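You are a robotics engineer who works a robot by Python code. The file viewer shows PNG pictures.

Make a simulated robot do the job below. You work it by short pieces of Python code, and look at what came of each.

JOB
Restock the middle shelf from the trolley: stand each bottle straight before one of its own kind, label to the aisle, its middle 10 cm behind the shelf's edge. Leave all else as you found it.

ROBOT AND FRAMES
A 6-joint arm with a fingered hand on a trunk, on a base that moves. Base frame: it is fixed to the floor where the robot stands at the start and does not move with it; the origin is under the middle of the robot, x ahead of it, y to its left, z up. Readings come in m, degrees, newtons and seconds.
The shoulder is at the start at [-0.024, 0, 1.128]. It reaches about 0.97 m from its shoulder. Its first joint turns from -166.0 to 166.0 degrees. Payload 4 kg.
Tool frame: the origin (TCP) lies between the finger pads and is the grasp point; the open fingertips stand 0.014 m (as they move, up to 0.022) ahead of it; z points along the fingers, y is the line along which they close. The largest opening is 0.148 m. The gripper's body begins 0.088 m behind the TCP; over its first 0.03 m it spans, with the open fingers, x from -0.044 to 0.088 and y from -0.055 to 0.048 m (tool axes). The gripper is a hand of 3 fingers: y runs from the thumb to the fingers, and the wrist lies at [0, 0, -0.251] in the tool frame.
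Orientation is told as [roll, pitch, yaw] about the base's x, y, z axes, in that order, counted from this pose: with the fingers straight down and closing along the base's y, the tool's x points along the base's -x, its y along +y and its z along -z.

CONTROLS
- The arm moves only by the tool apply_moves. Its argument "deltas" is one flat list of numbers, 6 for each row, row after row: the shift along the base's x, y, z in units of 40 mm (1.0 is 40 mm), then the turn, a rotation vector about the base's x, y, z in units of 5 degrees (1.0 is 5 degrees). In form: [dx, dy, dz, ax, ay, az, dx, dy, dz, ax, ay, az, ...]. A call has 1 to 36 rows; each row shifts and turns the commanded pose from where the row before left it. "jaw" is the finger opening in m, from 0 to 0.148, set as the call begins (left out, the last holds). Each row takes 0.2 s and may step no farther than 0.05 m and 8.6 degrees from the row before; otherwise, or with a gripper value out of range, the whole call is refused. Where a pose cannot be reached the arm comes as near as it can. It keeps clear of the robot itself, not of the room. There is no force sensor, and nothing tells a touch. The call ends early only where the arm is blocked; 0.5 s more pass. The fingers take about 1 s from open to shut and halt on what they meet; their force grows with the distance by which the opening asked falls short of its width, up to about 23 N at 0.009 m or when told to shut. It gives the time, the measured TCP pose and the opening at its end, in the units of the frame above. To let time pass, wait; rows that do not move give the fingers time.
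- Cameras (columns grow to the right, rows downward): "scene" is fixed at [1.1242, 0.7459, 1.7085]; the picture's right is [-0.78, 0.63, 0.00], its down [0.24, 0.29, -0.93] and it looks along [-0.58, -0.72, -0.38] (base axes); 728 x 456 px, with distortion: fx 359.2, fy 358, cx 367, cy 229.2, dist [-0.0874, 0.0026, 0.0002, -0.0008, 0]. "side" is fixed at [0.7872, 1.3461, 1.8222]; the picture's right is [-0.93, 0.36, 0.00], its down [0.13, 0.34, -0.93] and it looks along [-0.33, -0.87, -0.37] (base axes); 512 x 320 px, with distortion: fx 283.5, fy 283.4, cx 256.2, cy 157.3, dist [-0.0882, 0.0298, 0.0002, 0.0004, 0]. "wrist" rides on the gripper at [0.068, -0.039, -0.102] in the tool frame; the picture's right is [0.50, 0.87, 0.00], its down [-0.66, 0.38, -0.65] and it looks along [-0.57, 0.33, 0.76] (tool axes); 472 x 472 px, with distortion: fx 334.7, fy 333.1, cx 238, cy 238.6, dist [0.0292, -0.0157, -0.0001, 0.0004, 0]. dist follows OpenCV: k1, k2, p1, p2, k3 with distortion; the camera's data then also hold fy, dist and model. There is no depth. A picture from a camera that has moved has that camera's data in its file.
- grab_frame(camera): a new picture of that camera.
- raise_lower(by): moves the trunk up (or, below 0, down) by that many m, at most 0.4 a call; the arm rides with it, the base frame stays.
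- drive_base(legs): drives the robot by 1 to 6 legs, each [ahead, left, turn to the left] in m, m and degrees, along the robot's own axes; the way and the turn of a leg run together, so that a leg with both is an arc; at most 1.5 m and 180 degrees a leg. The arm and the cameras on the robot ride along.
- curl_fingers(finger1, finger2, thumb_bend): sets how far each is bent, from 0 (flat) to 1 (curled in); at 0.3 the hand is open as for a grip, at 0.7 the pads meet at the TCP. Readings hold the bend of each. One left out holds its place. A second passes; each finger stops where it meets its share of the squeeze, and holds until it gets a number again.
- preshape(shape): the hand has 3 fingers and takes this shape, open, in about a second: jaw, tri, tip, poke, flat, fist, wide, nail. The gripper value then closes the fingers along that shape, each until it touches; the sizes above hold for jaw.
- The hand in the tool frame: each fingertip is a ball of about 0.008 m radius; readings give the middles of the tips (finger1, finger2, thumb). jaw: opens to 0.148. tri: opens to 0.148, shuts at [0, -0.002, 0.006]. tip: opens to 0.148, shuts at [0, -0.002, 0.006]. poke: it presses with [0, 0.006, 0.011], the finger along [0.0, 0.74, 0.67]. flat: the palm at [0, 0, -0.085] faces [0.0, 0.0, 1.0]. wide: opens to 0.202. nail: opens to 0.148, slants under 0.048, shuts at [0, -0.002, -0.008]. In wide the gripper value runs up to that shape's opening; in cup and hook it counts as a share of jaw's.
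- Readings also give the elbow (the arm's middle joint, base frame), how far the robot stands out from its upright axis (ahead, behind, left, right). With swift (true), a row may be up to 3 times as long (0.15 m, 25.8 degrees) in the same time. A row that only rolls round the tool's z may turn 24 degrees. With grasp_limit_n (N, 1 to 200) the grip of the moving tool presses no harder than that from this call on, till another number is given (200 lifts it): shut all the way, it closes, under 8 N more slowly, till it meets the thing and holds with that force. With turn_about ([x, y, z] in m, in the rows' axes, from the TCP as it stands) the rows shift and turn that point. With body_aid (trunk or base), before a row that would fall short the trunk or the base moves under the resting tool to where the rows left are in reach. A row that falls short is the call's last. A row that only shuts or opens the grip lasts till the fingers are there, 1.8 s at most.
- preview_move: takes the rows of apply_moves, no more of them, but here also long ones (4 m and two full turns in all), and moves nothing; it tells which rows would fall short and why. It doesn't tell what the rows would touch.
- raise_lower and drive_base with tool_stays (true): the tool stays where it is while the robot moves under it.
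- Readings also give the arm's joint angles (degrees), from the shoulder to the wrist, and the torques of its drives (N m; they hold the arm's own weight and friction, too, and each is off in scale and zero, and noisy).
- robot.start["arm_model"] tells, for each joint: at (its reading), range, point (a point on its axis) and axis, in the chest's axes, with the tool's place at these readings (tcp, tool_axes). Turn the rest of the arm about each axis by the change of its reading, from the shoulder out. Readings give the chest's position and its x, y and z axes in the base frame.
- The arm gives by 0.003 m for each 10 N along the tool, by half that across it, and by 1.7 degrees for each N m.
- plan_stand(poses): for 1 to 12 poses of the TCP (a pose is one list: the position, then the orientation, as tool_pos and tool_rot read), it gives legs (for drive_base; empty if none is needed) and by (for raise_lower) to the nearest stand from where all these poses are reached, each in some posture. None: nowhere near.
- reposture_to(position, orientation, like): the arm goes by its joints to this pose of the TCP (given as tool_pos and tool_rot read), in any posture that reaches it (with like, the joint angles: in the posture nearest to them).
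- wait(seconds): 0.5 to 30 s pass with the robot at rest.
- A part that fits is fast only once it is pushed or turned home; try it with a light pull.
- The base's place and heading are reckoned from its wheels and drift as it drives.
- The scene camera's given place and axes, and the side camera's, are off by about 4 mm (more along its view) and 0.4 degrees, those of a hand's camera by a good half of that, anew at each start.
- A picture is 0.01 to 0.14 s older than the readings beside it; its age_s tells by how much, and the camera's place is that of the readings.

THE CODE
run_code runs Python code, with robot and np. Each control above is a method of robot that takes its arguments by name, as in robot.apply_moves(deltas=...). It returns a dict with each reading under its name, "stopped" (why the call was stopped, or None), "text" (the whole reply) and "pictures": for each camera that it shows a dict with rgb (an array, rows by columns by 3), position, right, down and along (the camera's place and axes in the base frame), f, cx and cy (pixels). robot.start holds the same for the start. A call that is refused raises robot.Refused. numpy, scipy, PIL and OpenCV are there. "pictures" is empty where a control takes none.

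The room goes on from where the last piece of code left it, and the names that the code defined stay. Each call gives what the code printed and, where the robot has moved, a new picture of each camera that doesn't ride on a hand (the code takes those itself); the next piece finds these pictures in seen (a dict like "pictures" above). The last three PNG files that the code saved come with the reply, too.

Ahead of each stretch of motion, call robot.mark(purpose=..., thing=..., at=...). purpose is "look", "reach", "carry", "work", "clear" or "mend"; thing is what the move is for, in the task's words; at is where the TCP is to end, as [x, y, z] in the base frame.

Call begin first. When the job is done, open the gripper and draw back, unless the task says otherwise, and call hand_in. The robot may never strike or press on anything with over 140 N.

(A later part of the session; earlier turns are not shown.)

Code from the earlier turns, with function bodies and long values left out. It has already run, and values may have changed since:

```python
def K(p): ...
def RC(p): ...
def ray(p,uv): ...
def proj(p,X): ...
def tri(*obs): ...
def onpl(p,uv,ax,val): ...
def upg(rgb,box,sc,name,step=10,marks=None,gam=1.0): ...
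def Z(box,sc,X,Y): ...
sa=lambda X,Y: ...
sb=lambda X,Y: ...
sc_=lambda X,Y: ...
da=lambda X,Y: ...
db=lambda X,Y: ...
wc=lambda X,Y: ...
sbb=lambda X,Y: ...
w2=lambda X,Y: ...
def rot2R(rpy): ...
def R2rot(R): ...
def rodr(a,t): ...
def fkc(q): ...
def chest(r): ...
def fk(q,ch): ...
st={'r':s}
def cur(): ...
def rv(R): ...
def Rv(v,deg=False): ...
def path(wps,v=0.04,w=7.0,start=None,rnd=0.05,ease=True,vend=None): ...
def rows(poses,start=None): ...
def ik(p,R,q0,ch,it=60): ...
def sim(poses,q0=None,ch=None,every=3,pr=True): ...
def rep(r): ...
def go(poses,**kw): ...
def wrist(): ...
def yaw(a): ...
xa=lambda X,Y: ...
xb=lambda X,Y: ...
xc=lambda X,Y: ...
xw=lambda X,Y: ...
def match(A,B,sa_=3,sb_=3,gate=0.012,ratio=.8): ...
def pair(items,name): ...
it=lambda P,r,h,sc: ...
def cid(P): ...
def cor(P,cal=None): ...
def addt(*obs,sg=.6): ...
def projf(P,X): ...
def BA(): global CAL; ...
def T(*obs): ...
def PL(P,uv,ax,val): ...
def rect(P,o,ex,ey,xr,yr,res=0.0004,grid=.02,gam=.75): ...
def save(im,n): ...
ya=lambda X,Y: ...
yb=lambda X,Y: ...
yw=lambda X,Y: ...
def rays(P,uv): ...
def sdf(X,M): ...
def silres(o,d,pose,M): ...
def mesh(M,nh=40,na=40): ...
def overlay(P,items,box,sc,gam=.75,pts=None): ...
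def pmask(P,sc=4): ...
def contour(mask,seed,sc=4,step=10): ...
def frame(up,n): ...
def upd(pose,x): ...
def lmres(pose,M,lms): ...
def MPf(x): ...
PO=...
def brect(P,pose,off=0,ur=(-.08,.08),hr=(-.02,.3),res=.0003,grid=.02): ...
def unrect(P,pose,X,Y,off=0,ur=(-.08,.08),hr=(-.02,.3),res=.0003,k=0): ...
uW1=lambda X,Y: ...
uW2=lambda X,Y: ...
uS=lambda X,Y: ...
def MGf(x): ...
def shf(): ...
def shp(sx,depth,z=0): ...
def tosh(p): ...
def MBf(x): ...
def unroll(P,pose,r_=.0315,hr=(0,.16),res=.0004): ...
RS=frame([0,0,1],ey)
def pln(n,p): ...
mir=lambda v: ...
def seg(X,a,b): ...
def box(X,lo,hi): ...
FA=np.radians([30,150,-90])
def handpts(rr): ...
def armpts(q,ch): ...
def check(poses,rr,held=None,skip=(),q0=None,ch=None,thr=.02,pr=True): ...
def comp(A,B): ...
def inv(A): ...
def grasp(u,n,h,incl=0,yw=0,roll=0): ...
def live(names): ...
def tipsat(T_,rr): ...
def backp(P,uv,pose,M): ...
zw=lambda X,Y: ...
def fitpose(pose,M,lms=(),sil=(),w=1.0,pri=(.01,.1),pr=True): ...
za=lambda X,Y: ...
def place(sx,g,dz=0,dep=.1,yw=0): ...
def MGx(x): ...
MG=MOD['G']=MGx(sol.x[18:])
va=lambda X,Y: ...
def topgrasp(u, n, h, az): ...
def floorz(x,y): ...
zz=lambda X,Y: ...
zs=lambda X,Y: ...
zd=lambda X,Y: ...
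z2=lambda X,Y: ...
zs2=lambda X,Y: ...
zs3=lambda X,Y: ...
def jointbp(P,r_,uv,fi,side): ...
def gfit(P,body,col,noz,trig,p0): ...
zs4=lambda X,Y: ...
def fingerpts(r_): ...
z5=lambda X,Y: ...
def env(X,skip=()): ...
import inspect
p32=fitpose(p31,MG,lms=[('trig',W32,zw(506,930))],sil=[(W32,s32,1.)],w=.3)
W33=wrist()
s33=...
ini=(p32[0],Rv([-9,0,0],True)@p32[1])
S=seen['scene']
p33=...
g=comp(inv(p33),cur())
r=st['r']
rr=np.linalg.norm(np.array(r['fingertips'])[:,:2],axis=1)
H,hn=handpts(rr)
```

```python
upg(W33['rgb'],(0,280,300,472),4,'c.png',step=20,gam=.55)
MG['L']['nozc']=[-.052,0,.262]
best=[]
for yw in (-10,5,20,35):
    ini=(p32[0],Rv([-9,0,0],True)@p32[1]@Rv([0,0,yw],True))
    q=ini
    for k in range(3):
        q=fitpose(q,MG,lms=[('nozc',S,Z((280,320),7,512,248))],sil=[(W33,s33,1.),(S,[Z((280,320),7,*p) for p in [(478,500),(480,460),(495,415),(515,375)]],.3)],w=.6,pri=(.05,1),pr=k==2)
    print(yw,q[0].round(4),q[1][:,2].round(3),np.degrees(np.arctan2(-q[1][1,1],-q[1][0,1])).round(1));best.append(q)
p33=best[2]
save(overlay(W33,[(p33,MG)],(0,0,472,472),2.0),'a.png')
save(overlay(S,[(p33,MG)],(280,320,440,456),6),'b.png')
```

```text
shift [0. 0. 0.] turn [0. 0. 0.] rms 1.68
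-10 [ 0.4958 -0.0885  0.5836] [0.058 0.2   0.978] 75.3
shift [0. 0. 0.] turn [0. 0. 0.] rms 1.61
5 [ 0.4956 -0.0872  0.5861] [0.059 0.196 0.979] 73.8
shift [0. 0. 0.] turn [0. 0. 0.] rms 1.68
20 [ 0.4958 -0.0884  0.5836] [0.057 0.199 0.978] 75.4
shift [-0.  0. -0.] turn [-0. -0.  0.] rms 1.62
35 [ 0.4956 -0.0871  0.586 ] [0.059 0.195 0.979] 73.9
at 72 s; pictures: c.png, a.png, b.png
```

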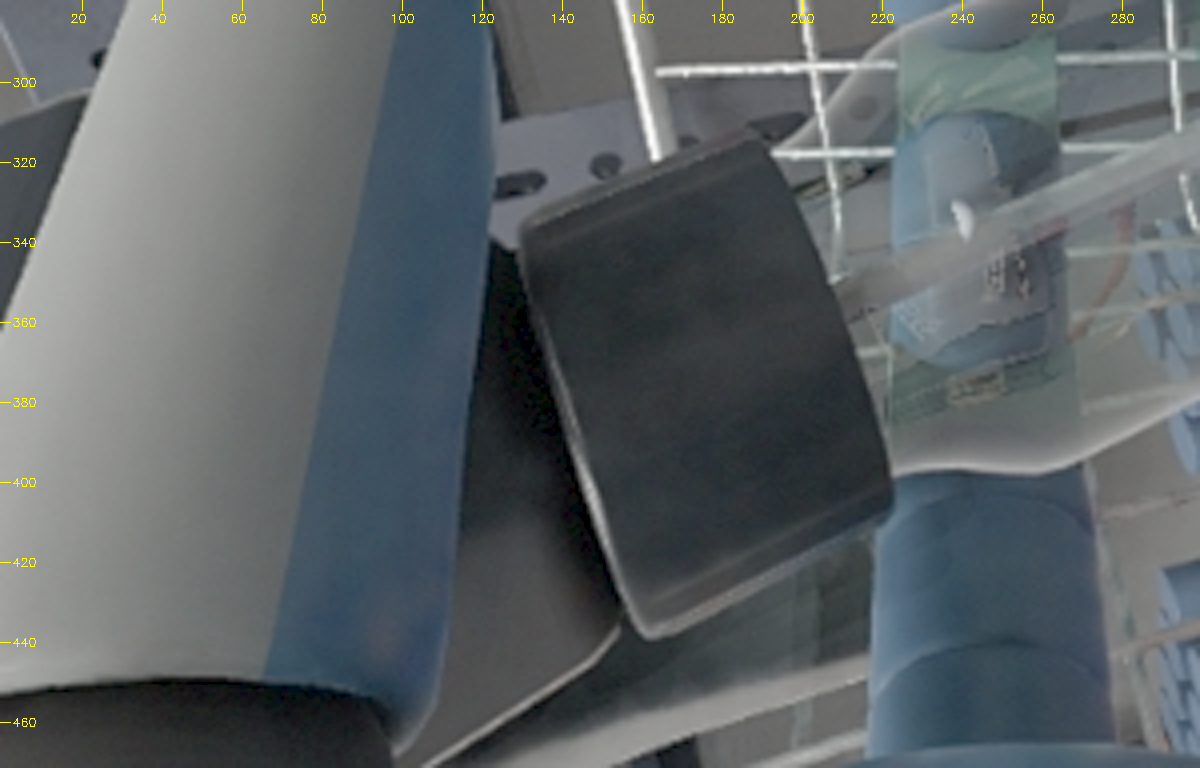

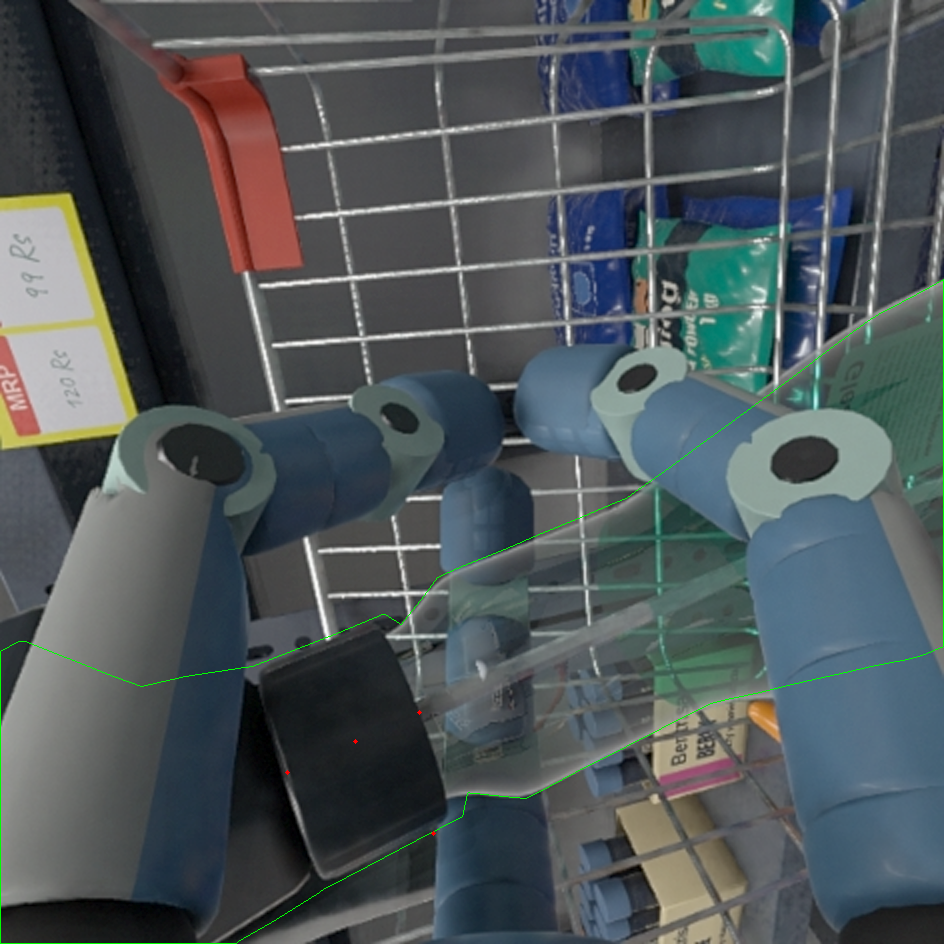

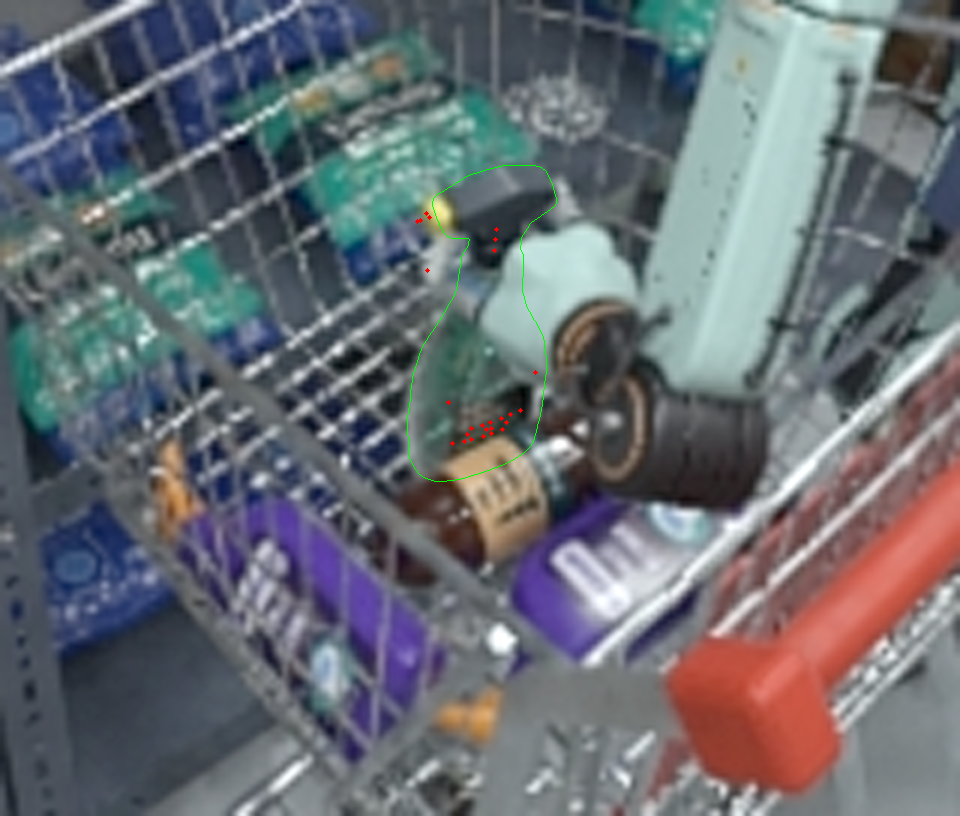

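```python
PO['G2']=p33;g=comp(inv(p33),cur())
robot.mark(purpose='carry',thing='second green spray bottle',at=place(.413,g)[0].round(3).tolist())
p,R=cur()
ps=path([(p+[0,-.006,.035],R)],v=.012)
r=go(ps);print(r['joint torques'],r['fingertips'])
W34=wrist();q=comp(cur(),inv(g))
save(overlay(W34,[(q,MG)],(0,0,472,472),2.0),'a.png')
S=r['pictures']['scene'] if 'scene' in r['pictures'] else robot.grab_frame(camera='scene')['pictures']['scene']
save(overlay(S,[(q,MG)],(280,320,440,456),6),'b.png')
```

```text
{'stopped': None, 'clock': 73.6, 'tool_pos': [0.4853, -0.0887, 0.8021], 'tool_rot': [-73.6, -30.4, -23.5], 'finger_gap': 0.0001, 'bend': [0.67, 0.64, 0.79], 'joint angles': [-13.7, 75.3, 0.0, 66.0, -59.3, 93.2, 5.0]}
err [-0.0001 -0.001   0.0007] [-0.12  0.38 -0.15]
[-0.45, -26.44, -0.37, -4.75, -0.99, 1.86, 0.13] [[0.012, 0.0076, 0.0061], [-0.0146, 0.0108, 0.0063], [-0.0011, 0.0046, -0.002]]
at 74 s; pictures: scene, side, a.png, b.png
```

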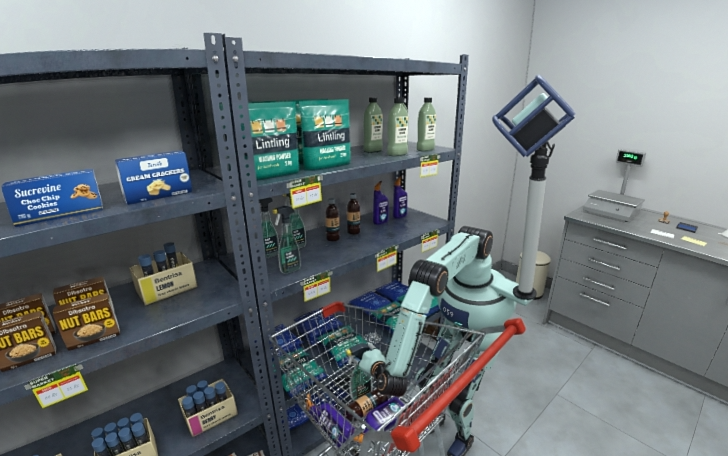

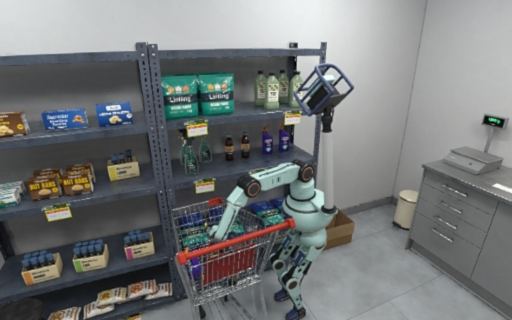

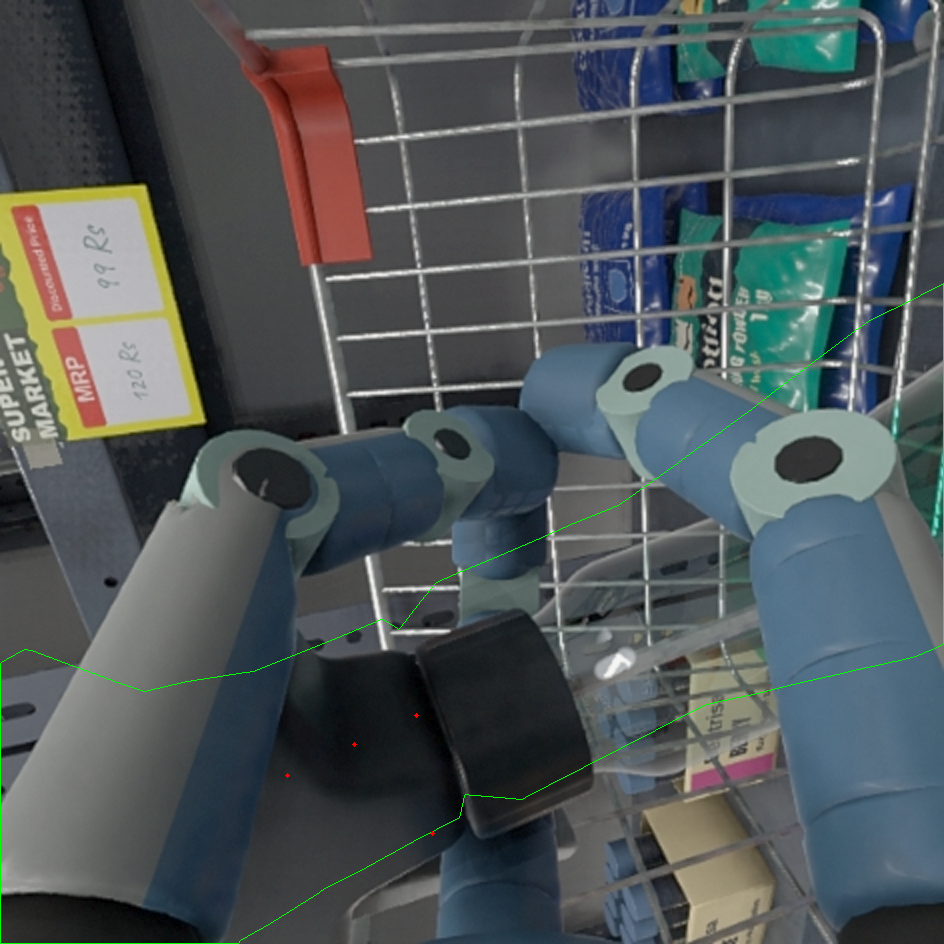

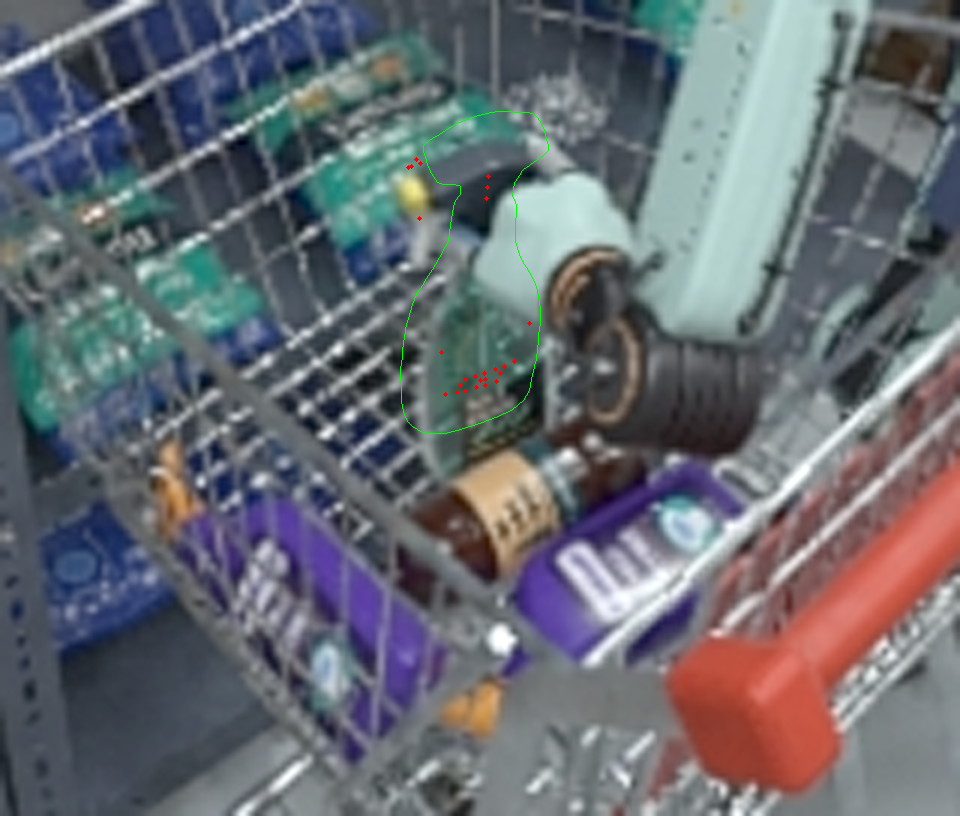

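```python
upg(W34['rgb'],(0,0,472,472),2.5,'a.png',step=0,gam=.65)
upg(S['rgb'],(330,330,400,410),13,'b.png',step=10,gam=.75)
SD=seen['side'];upg(SD['rgb'],(185,215,255,290),13,'c.png',step=10,gam=.75)
```

```text
at 74 s; pictures: a.png, b.png, c.png
```

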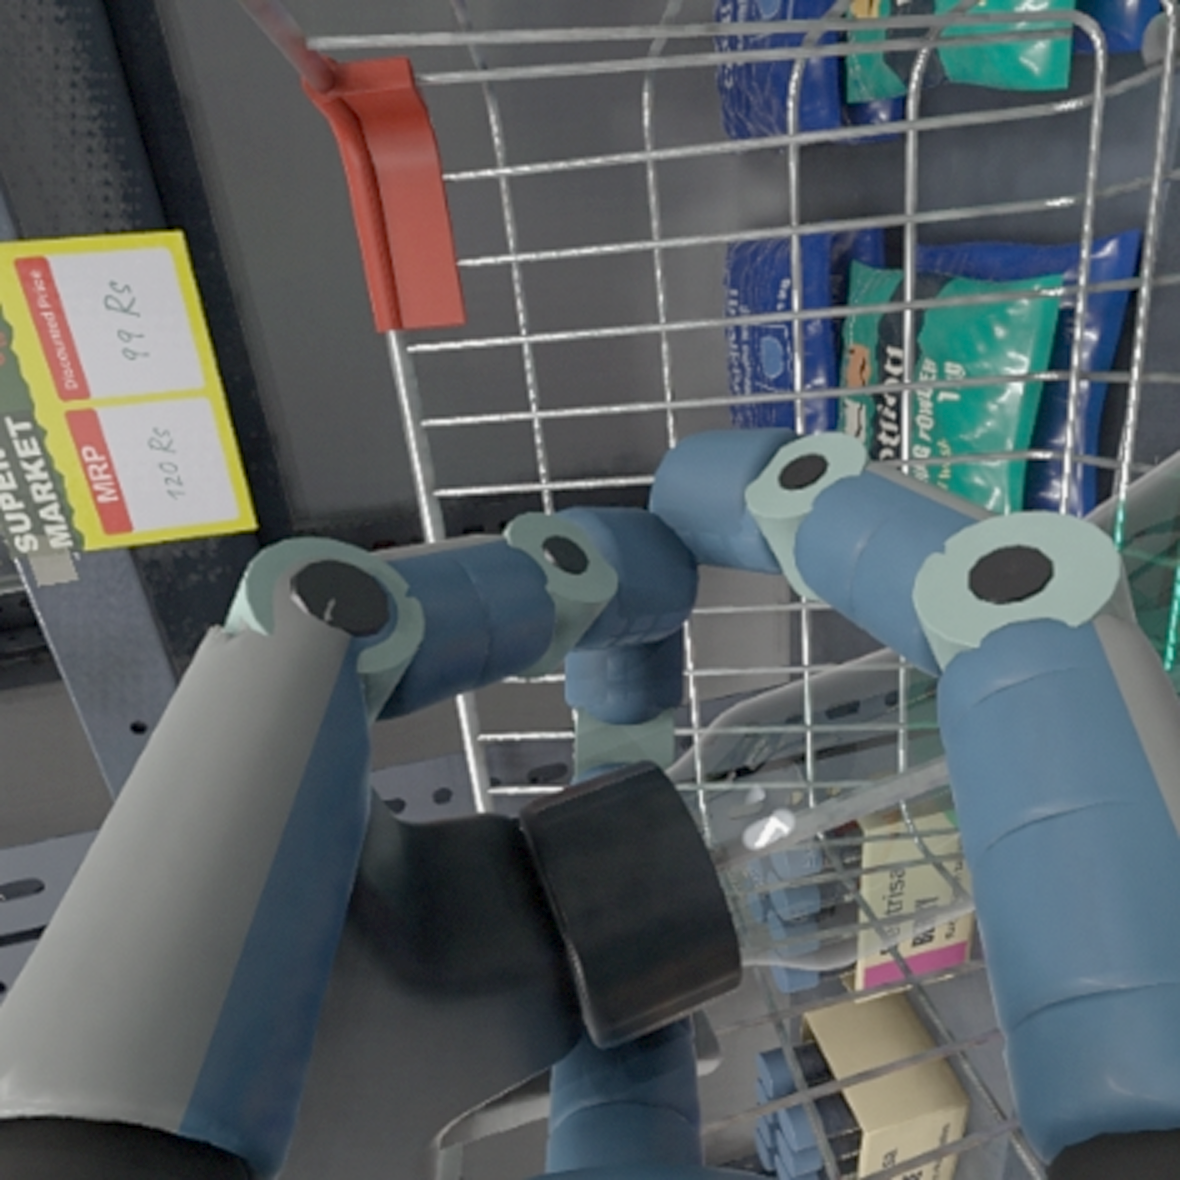

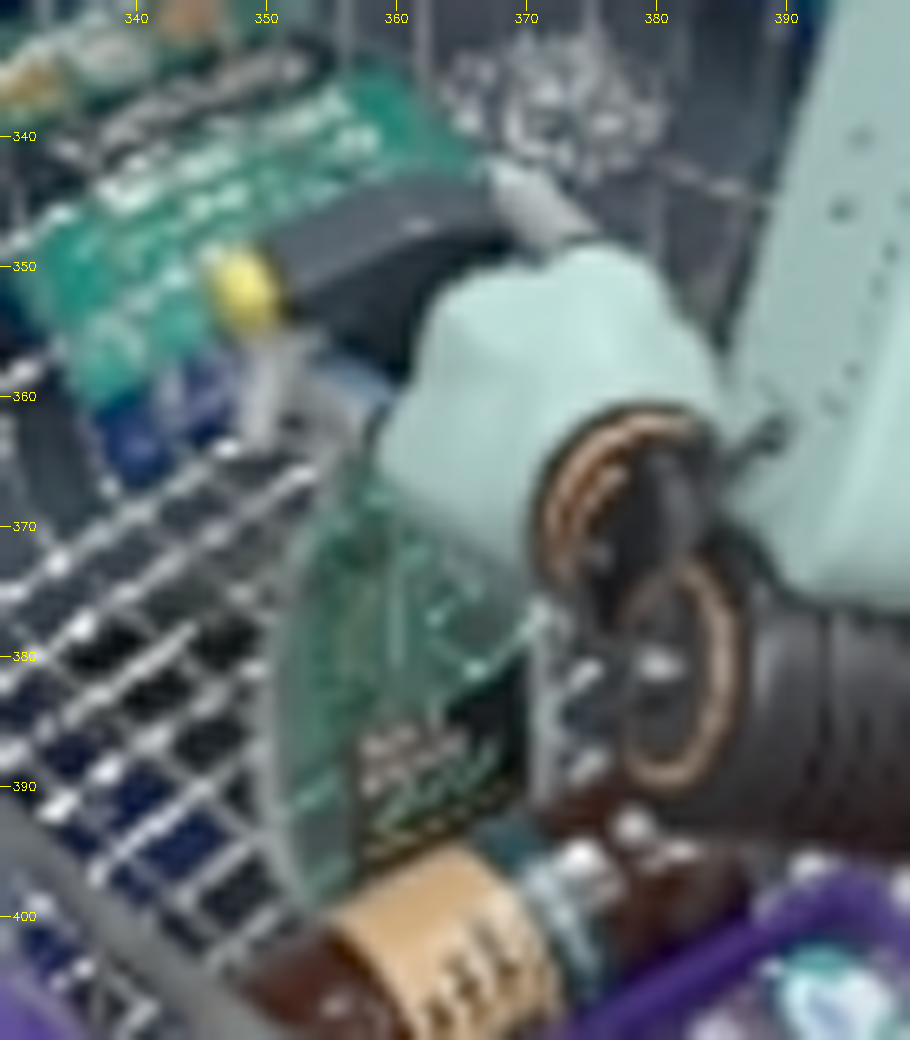

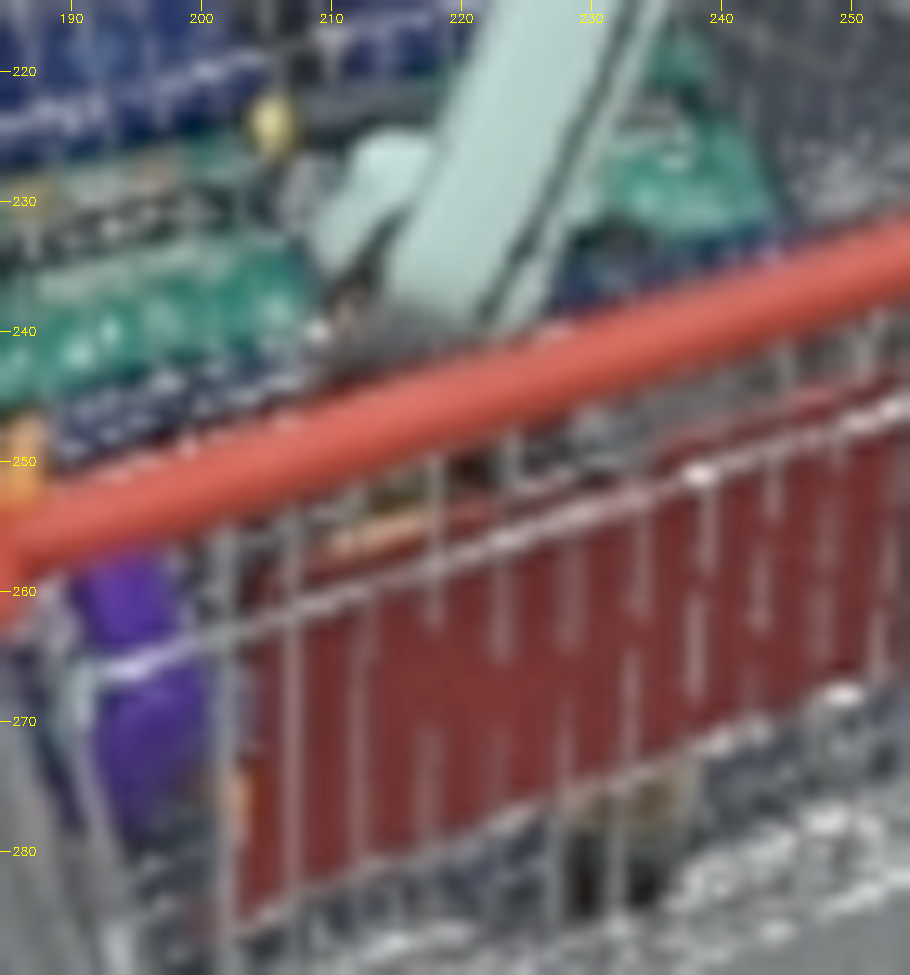

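```python
s34=[zw(*p) for p in [(675,765),(705,728),(740,703),(810,678),(890,648),(1100,505),(1140,478),(1175,455),(750,965),(810,970),(860,960),(920,937),(965,912),(530,803),(590,780),(645,762),(610,1045),(680,1016),(738,985)]]
b=(330,330)
lm34=[('nozc',S,Z(b,13,243,288)),('nozc',SD,Z((185,215),13,272,125)),('trig',W34,zw(708,1045))]
q=(comp(cur(),inv(g))[0]+[0,.02,-.02],RS)
for k in range(3):
    q=fitpose(q,MG,lms=lm34,sil=[(W34,s34,1.),(S,[Z(b,13,*p) for p in [(310,520),(272,620),(262,720),(268,820),(295,890),(552,700),(552,790)]],.3)],w=.4,pri=(.05,1),pr=k==2)
print(q[0].round(4),q[1][:,2].round(3),np.degrees(np.arctan2(-q[1][1,1],-q[1][0,1])).round(1))
save(overlay(W34,[(q,MG)],(0,0,472,472),2.0),'a.png')
save(overlay(S,[(q,MG)],(330,330,400,410),10),'b.png')
p34=q;g=comp(inv(q),cur());print(g)
print(T((S,Z(b,13,243,288)),(SD,Z((185,215),13,272,125))))
```

```text
shift [ 0. -0.  0.] turn [-0. -0. -0.] rms 0.96
[ 0.4912 -0.0739  0.5943] [0.094 0.094 0.991] 81.1
(array([0.0197, 0.038 , 0.2039]), array([[ 0.7941, -0.6029,  0.0768],
       [-0.2716, -0.239 ,  0.9323],
       [-0.5438, -0.7612, -0.3535]]))
(array([ 0.5585, -0.0578,  0.8522]), [0.0008, 0.0008])
at 74 s; pictures: a.png, b.png
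```

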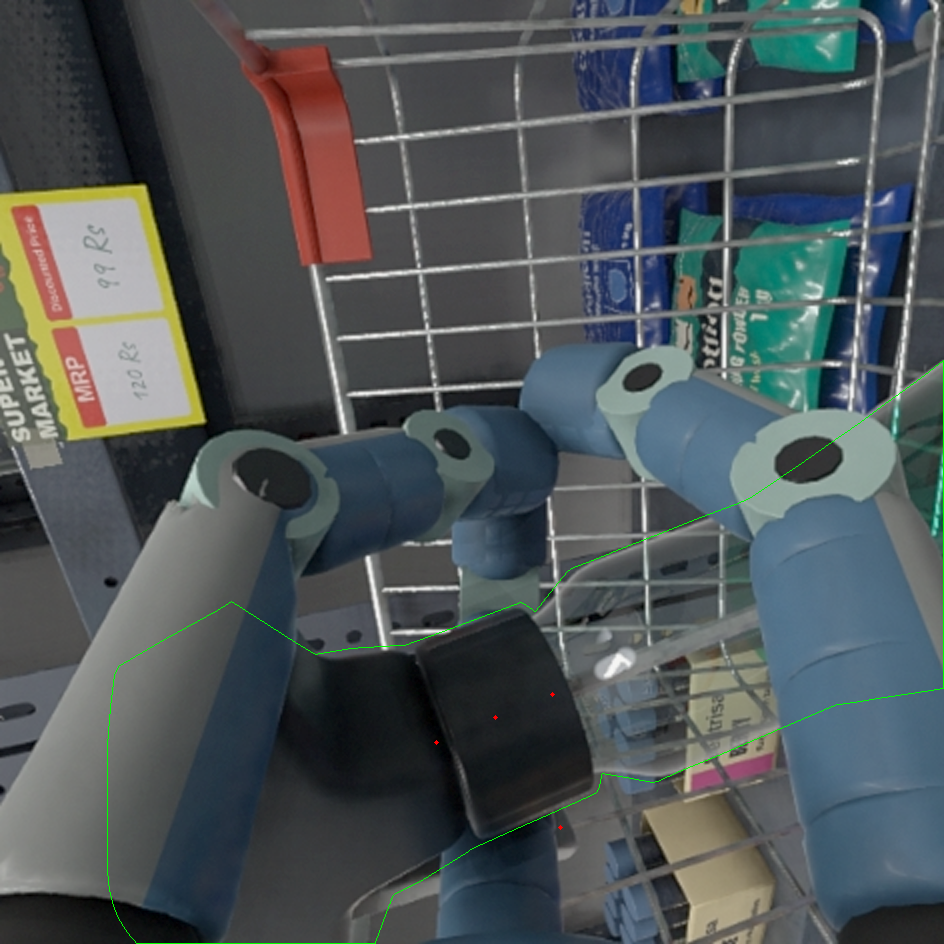

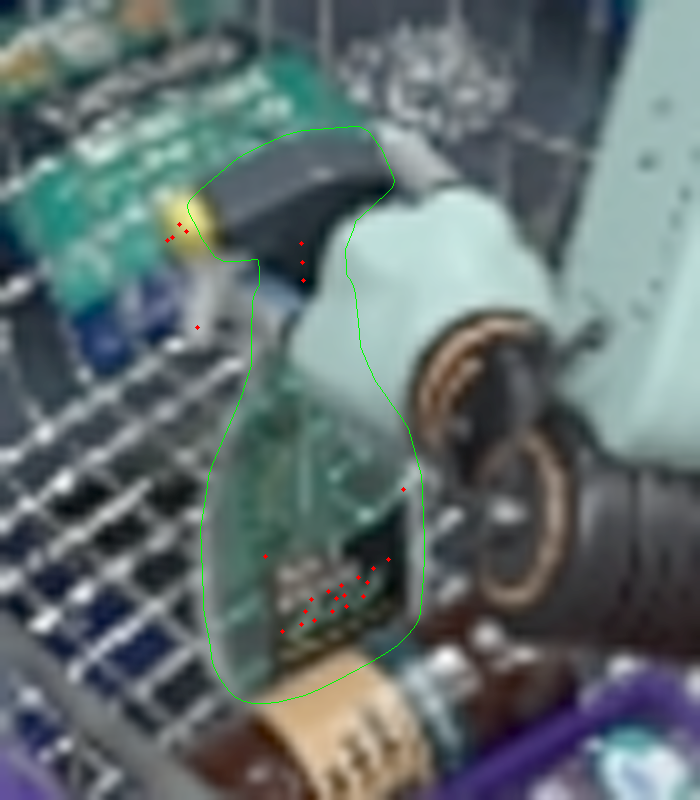

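```python
PO['G2']=p34
p,R=cur();pp=place(.413,g,.02,-.07);print(pp[0],R2rot(pp[1]))
Rm=Rv(rv(pp[1]@R.T)*.5)@R
ps=path([(p+[0,-.015,.07],R),(np.array([.45,-.17,1.10]),Rm),(pp[0]+[0,.08,-.01],pp[1]),pp],v=.035,rnd=.07,vend=4)
check(ps,.012,held=('G2',inv(g)),thr=.03);
check(path([place(.413,g,.01,-.04),place(.413,g,.01),place(.413,g,-.025)],start=pp,v=.02),.012,held=('G2',inv(g)),thr=.03,q0=sim(ps,pr=False)[-1]);
```

```text
[ 0.3919 -0.3318  1.2329] [-65.0888 -32.9409 -16.875 ]
18 rows; ik err 0.0000 max dq [4. 5. 5. 1. 4. 3.] end q [ 14.   7. 110. -77.  69. -25.] min [-13.   6.  68. -77.  69. -25.] max [ 14.  73. 112. -60.  93.   5.]
  held-B1 -16mm@0; held-floor 25mm@0
12 rows; ik err 0.0000 max dq [2. 2. 2. 2. 2. 2.] end q [ 33.  21.  98. -85.  52. -25.] min [ 15.   7.  97. -85.  52. -29.] max [ 33.  21. 109. -77.  68. -25.]
  held-shelf -20mm@11; held-tag 15mm@3; palm-tag 16mm@7; flange-tag 16mm@9
at 74 s; pictures: none, as the robot has not moved
```

```python
r=go(ps);print(r['joint torques'],r['fingertips'])
W35=wrist();S=robot.grab_frame(camera='scene')['pictures']['scene'];SD=robot.grab_frame(camera='side')['pictures']['side']
q=comp(cur(),inv(g))
save(overlay(W35,[(q,MG)]+live(['g2','G1']),(0,0,472,472),2.5,gam=.65),'a.png')
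uv=projf(cor(S),q[0]+[0,0,.14]);bS=(int(uv[0])-45,int(uv[1])-55,int(uv[0])+45,int(uv[1])+55);print(bS)
save(overlay(S,[(q,MG)],bS,9),'b.png')
uv=projf(cor(SD),q[0]+[0,0,.14]);bD=(int(uv[0])-30,int(uv[1])-35,int(uv[0])+30,int(uv[1])+35);print(bD)
save(overlay(SD,[(q,MG)],bD,13),'c.png')
```

```text
{'stopped': None, 'clock': 77.7, 'tool_pos': [0.3896, -0.331, 1.2319], 'tool_rot': [-64.8, -33.0, -17.0], 'finger_gap': 0.0001, 'bend': [0.67, 0.65, 0.79], 'joint angles': [13.8, 6.6, 0.0, 109.8, -76.3, 68.7, -25.1]}
err [-0.0023  0.0008 -0.001 ] [ 0.21 -0.13  0.03]
[0.47, -16.49, -0.42, -8.66, -1.78, 1.12, 0.21] [[0.012, 0.0076, 0.0061], [-0.0142, 0.0095, 0.0078], [-0.0011, 0.0046, -0.002]]
(296, 181, 386, 291)
(187, 121, 247, 191)
at 78 s; pictures: scene, side, a.png, b.png, c.png
```

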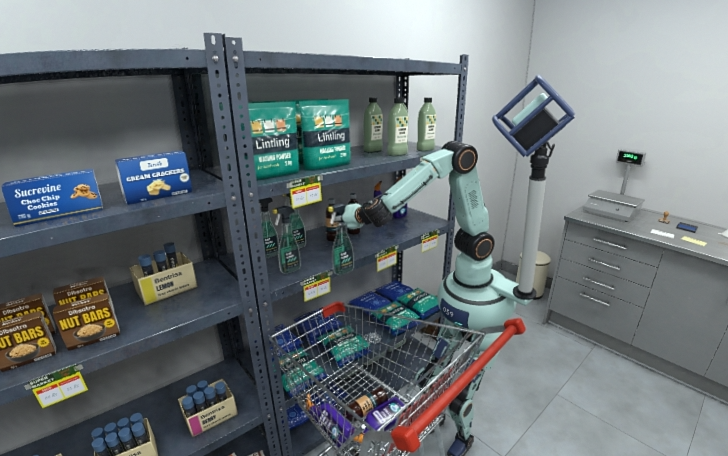

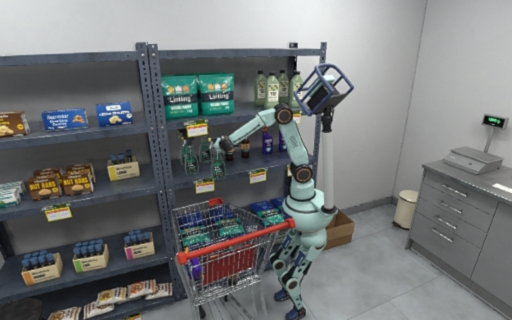

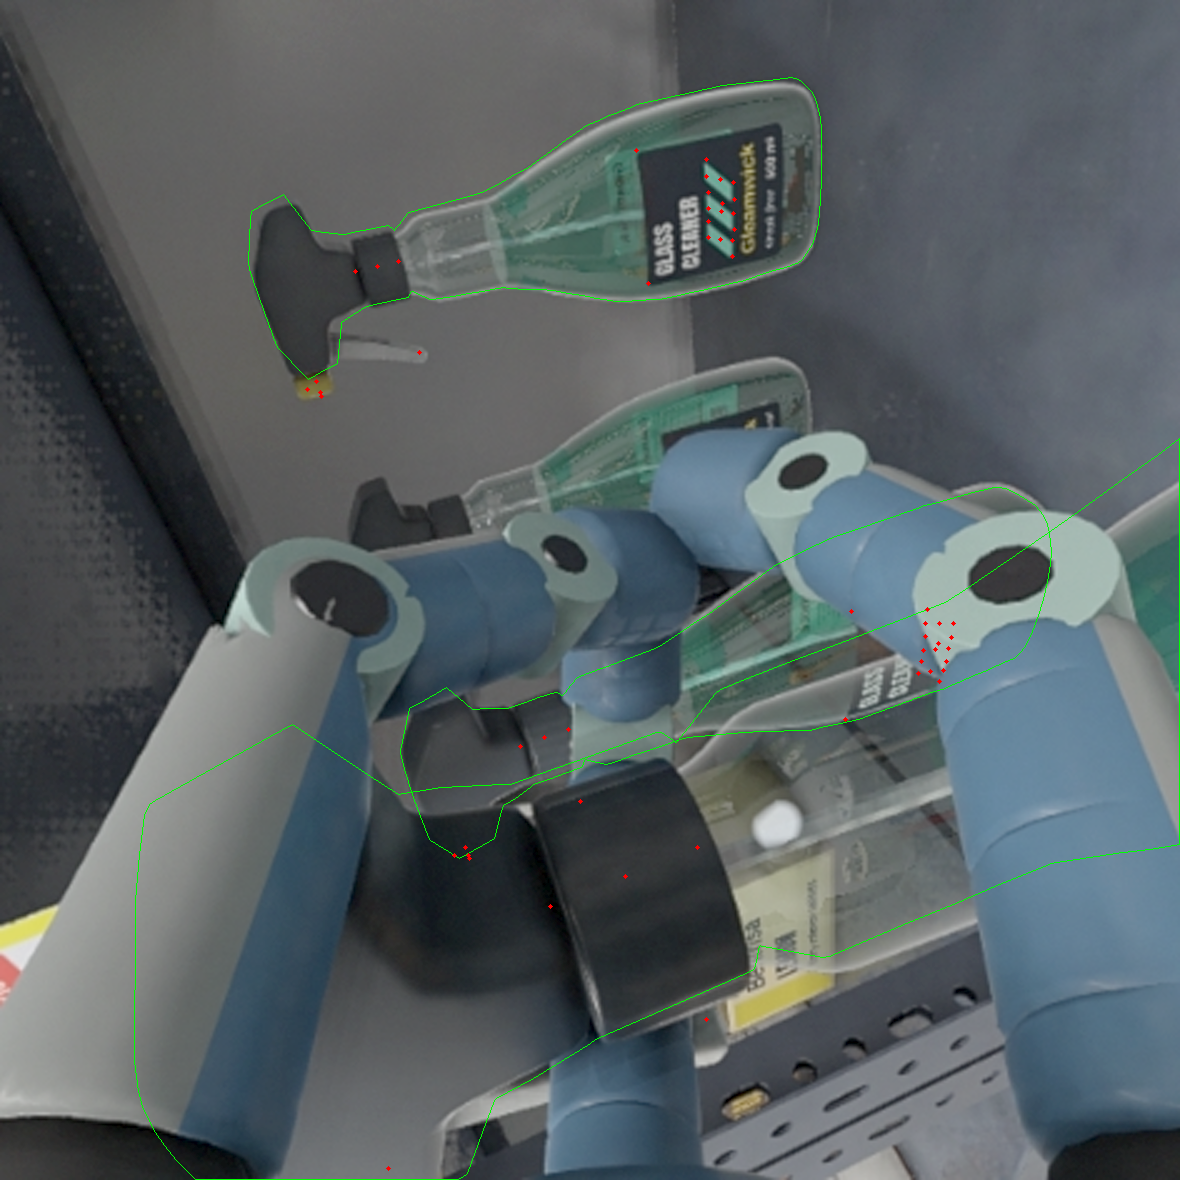

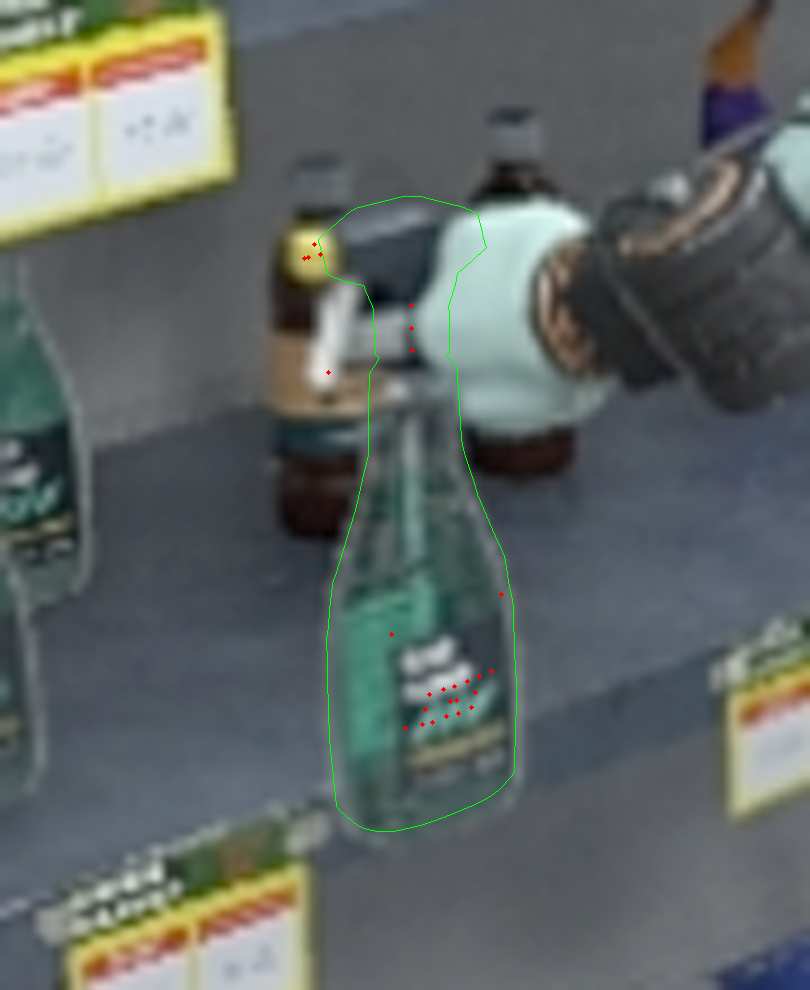

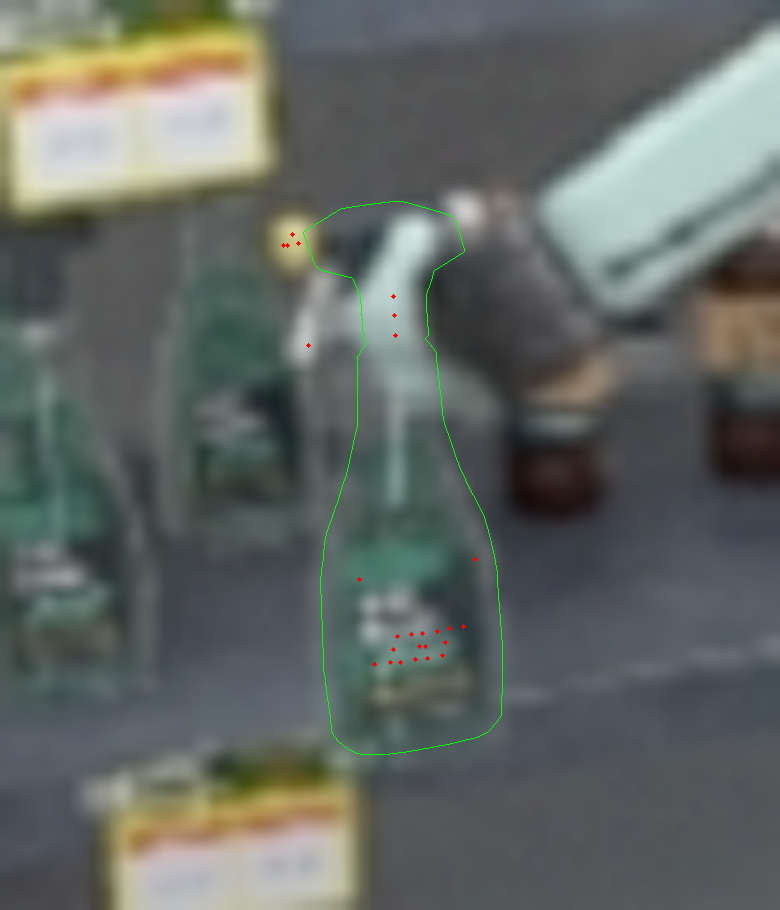

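```python
s35=[zw(*p) for p in [(690,752),(735,716),(790,697),(850,678),(1115,525),(1175,484),(770,968),(830,971),(880,958),(930,938),(972,915),(538,800),(600,776),(660,758),(615,1040),(685,1015),(745,985)]]
lm35=[('nozc',S,Z(bS,9,308,256)),('nozc',SD,Z(bD,13,291,242)),('trig',W35,zw(714,1040)),('s2',S,Z(bS,9,456,708)),('s2',SD,Z(bD,13,416,652))]
MG['L']['nozc']=[-.048,0,.264]
sS=[Z(bS,9,*p) for p in [(333,600),(328,660),(330,730),(338,800),(375,840),(440,828),(500,800),(519,740),(518,640),(505,565),(480,500),(350,530)]]
sD=[Z(bD,13,*p) for p in [(325,560),(322,620),(326,690),(380,757),(450,748),(502,680),(499,600),(485,530)]]
for k in range(3):
    q=fitpose(q,MG,lms=lm35,sil=[(W35,s35,1.),(S,sS,.3),(SD,sD,.15)],w=.4,pri=(.05,1),pr=k==2)
print(q[0].round(4),tosh(q[0]),q[1][:,2].round(3),np.degrees(np.arctan2(-q[1][1,1],-q[1][0,1])).round(1))
save(overlay(W35,[(q,MG)],(0,0,472,472),2.0,gam=.65),'a.png')
save(overlay(S,[(q,MG)],bS,9),'b.png')
p35=q;g=comp(inv(q),cur());print(g)
r=st['r'];rr=np.linalg.norm(np.array(r['fingertips'])[:,:2],axis=1);H,hn=handpts(rr)
for h,n in zip(H,hn):
    X=g[1]@h[:3]+g[0];print(n,h[:3].round(3),X.round(3),(sdf(X[None],MG)[0]-h[3]).round(4)) if n in('f0','f1','f2') else None
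print(MG['trig'],MG['h'],MG['c'],MG['a'],MG['b'])
```

```text
shift [-0.  0.  0.] turn [0. 0. 0.] rms 0.50
[ 0.4112 -0.2841  1.0271] [ 0.4142 -0.0791  0.0181] [-0.001 -0.035  0.999] 92.5
(array([0.0231, 0.0387, 0.2063]), array([[ 0.7917, -0.605 ,  0.0848],
       [-0.2612, -0.2097,  0.9422],
       [-0.5522, -0.7682, -0.324 ]]))
f0 [ 0.028  0.016 -0.085] [ 0.028 -0.052  0.206] 0.0361
f0 [ 0.03   0.017 -0.076] [ 0.03  -0.045  0.201] 0.0277
f0 [ 0.032  0.019 -0.067] [ 0.032 -0.037  0.196] 0.022
f0 [ 0.035  0.02  -0.059] [ 0.034 -0.03   0.191] 0.0176
f0 [ 0.037  0.021 -0.05 ] [ 0.035 -0.022  0.185] 0.014
f0 [ 0.04   0.023 -0.041] [ 0.037 -0.015  0.18 ] 0.0115
f0 [ 0.034  0.019 -0.031] [ 0.035 -0.004  0.183] 0.0066
f0 [ 0.028  0.016 -0.022] [0.034 0.008 0.186] 0.0058
f0 [ 0.022  0.013 -0.012] [0.032 0.019 0.188] 0.0092
f0 [ 0.017  0.01  -0.003] [0.03 0.03 0.19] 0.0155
f0 [0.012 0.007 0.007] [0.029 0.041 0.192] 0.0233
f1 [-0.028  0.016 -0.085] [-0.016 -0.037  0.237] 0.0164
f1 [-0.03   0.018 -0.076] [-0.018 -0.029  0.234] 0.0088
f1 [-0.033  0.019 -0.067] [-0.02  -0.02   0.232] 0.0034
f1 [-0.036  0.021 -0.059] [-0.023 -0.011  0.229] 0.0008
f1 [-0.038  0.022 -0.05 ] [-0.025 -0.003  0.227] 0.0005
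f1 [-0.041  0.024 -0.041] [-0.027  0.006  0.224] 0.0033
f1 [-0.035  0.02  -0.031] [-0.02   0.014  0.22 ] -0.0
f1 [-0.03   0.017 -0.022] [-0.013  0.023  0.217] 0.0014
f1 [-0.024  0.014 -0.012] [-0.006  0.031  0.213] 0.0068
f1 [-0.02   0.011 -0.003] [0.001 0.039 0.209] 0.0155
f1 [-0.015  0.009  0.007] [0.007 0.047 0.206] 0.0247
f2 [ 0.    -0.032 -0.085] [ 0.035 -0.035  0.258] 0.0235
f2 [ 0.    -0.034 -0.076] [ 0.037 -0.026  0.257] 0.0153
f2 [ 0.    -0.036 -0.067] [ 0.039 -0.017  0.256] 0.0057
f2 [ 0.    -0.037 -0.059] [ 0.041 -0.009  0.254] -0.0012
f2 [ 0.    -0.039 -0.05 ] [0.043 0.    0.253] -0.0007
f2 [ 0.    -0.041 -0.041] [0.044 0.009 0.251] 0.0016
f2 [ 0.    -0.033 -0.031] [0.041 0.016 0.242] 0.0151
f2 [ 0.    -0.026 -0.022] [0.037 0.024 0.233] 0.0179
f2 [ 0.    -0.018 -0.012] [0.033 0.031 0.224] 0.0209
f2 [ 0.    -0.011 -0.003] [0.03  0.039 0.216] 0.0244
f2 [ 0.    -0.005  0.007] [0.027 0.046 0.208] 0.0312
True [0, 0.006, 0.04, 0.085, 0.11, 0.14, 0.165, 0.2, 0.208, 0.21, 0.23, 0.243, 0.25, 0.265, 0.273] [0, 0, 0, 0, 0, 0, 0, 0, 0, 0, 0, 0, -0.001, -0.005, -0.006] [np.float64(0.03752402081185249), np.float64(0.04252402081185249), np.float64(0.04452402081185249), np.float64(0.04352402081185249), np.float64(0.03918101427992537), np.float64(0.027451850936558275), 0.021, 0.019, 0.013, 0.0155, 0.0155, 0.019, 0.036, 0.036, 0.018] [np.float64(0.018999911131792505), np.float64(0.022999911131792505), np.float64(0.023999911131792506), np.float64(0.023999911131792506), np.float64(0.022999911131792505), np.float64(0.020758622972964273), 0.017, 0.017, 0.013, 0.0155, 0.0155, 0.013, 0.013, 0.013, 0.012]
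at 78 s; pictures: a.png, b.png
```

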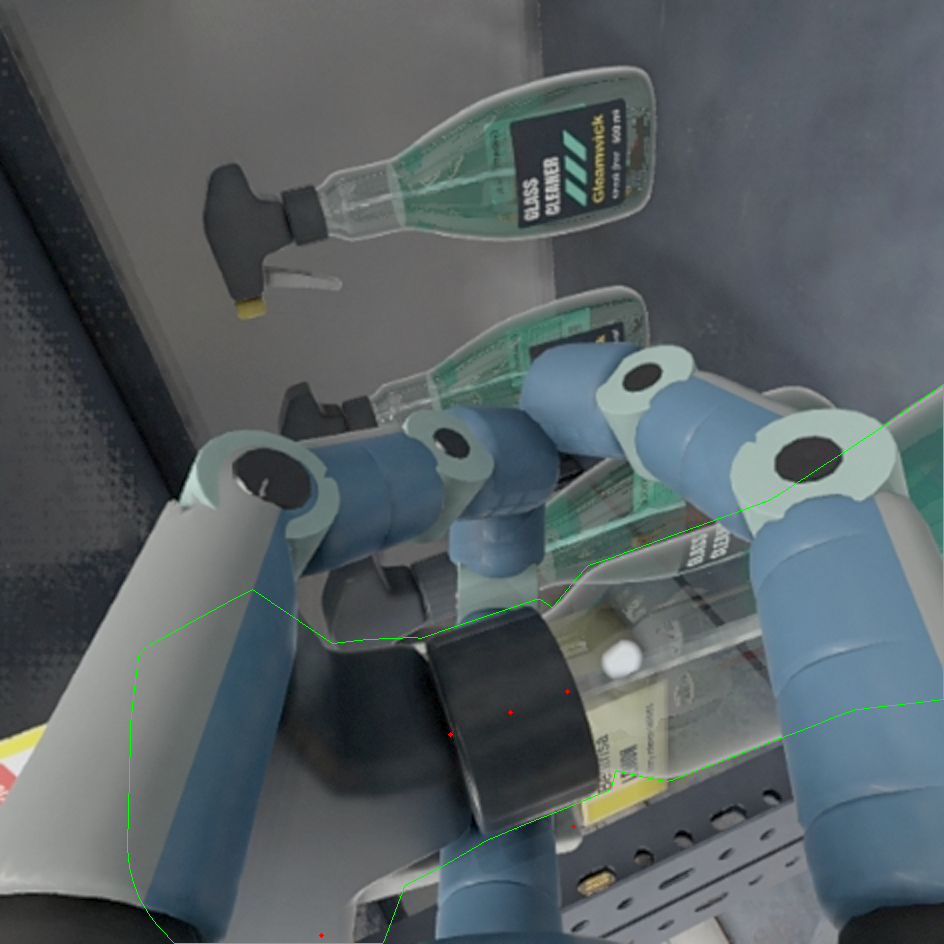

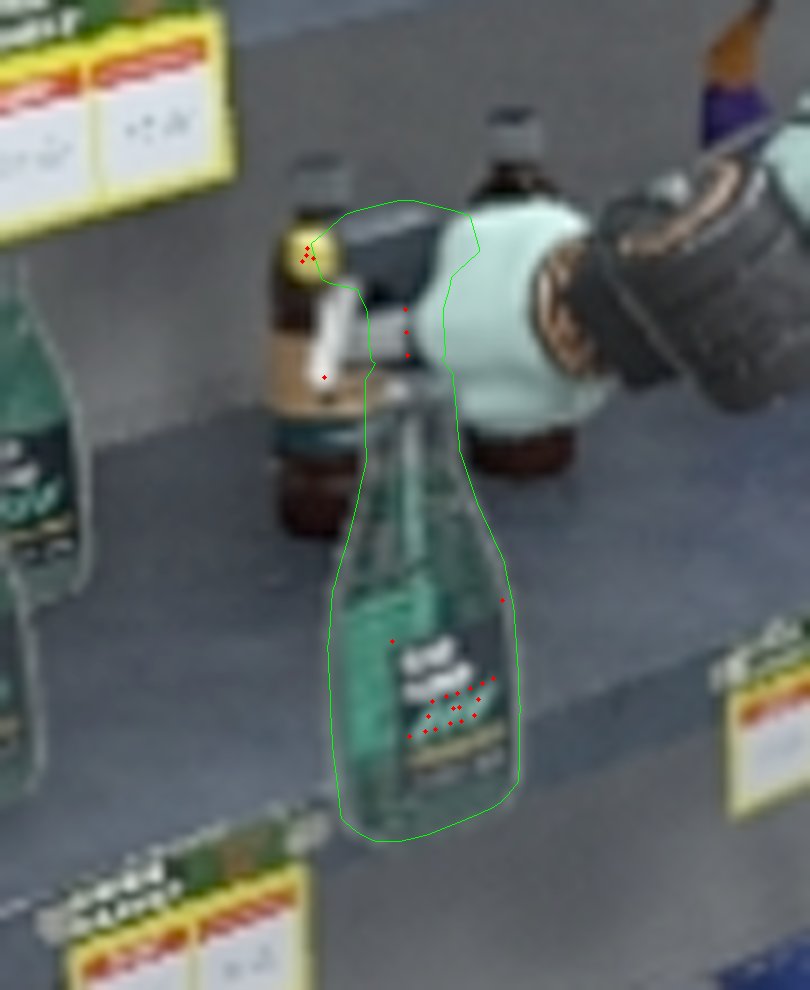

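```python
ps=path([place(.413,g,.011,-.045),place(.413,g,.010,.1),place(.413,g,-.002,.1)],v=.022,rnd=.012,vend=5)
check(ps,.014,held=('G2',inv(g)),thr=.03);
robot.mark(purpose='carry',thing='second green spray bottle',at=ps[-1][0].round(3).tolist())
print(np.array([tosh(comp(x,inv(g))[0]) for x in ps]).round(3))
r=go(ps);print(r['joint torques'],r['fingertips'])
W36=wrist();S=robot.grab_frame(camera='scene')['pictures']['scene'];SD=robot.grab_frame(camera='side')['pictures']['side']
q=comp(cur(),inv(g));print(tosh(q[0]))
save(overlay(W36,[(q,MG)]+live(['g2','G1']),(0,0,472,472),2.5,gam=.65),'a.png')
uv=projf(cor(S),q[0]+[0,0,.14]);bS=(int(uv[0])-45,int(uv[1])-55,int(uv[0])+45,int(uv[1])+55);print(bS)
save(overlay(S,[(q,MG)],bS,9),'b.png')
```

```text
11 rows; ik err 0.0000 max dq [3. 2. 2. 2. 2. 1.] end q [ 33.  19.  98. -85.  53. -27.] min [ 15.   7.  97. -85.  53. -29.] max [ 33.  19. 110. -78.  68. -23.]
  held-shelf -2mm@10; flange-tag 13mm@8; held-tag 14mm@3; palm-tag 17mm@7
[[ 0.414 -0.067  0.016]
 [ 0.413 -0.043  0.012]
 [ 0.413 -0.021  0.011]
 [ 0.413  0.     0.011]
 [ 0.413  0.022  0.011]
 [ 0.413  0.043  0.01 ]
 [ 0.413  0.065  0.01 ]
 [ 0.413  0.082  0.01 ]
 [ 0.413  0.095  0.008]
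 [ 0.413  0.1    0.002]
 [ 0.413  0.1   -0.002]]
{'stopped': None, 'clock': 80.3, 'tool_pos': [0.3968, -0.5026, 1.216], 'tool_rot': [-67.0, -33.6, -16.2], 'finger_gap': 0.0001, 'bend': [0.67, 0.65, 0.79], 'joint angles': [33.1, 19.1, 0.0, 96.9, -84.9, 52.9, -27.6]}
err [ 0.0023 -0.      0.0027] [ 0.08 -0.11  0.12]
[1.31, -20.37, -0.47, -9.09, -1.26, 0.83, 0.09] [[0.012, 0.0076, 0.0061], [-0.0142, 0.0095, 0.0078], [-0.0011, 0.0046, -0.002]]
[0.4156 0.0998 0.0008]
(271, 173, 361, 283)
at 80 s; pictures: scene, side, a.png, b.png
```

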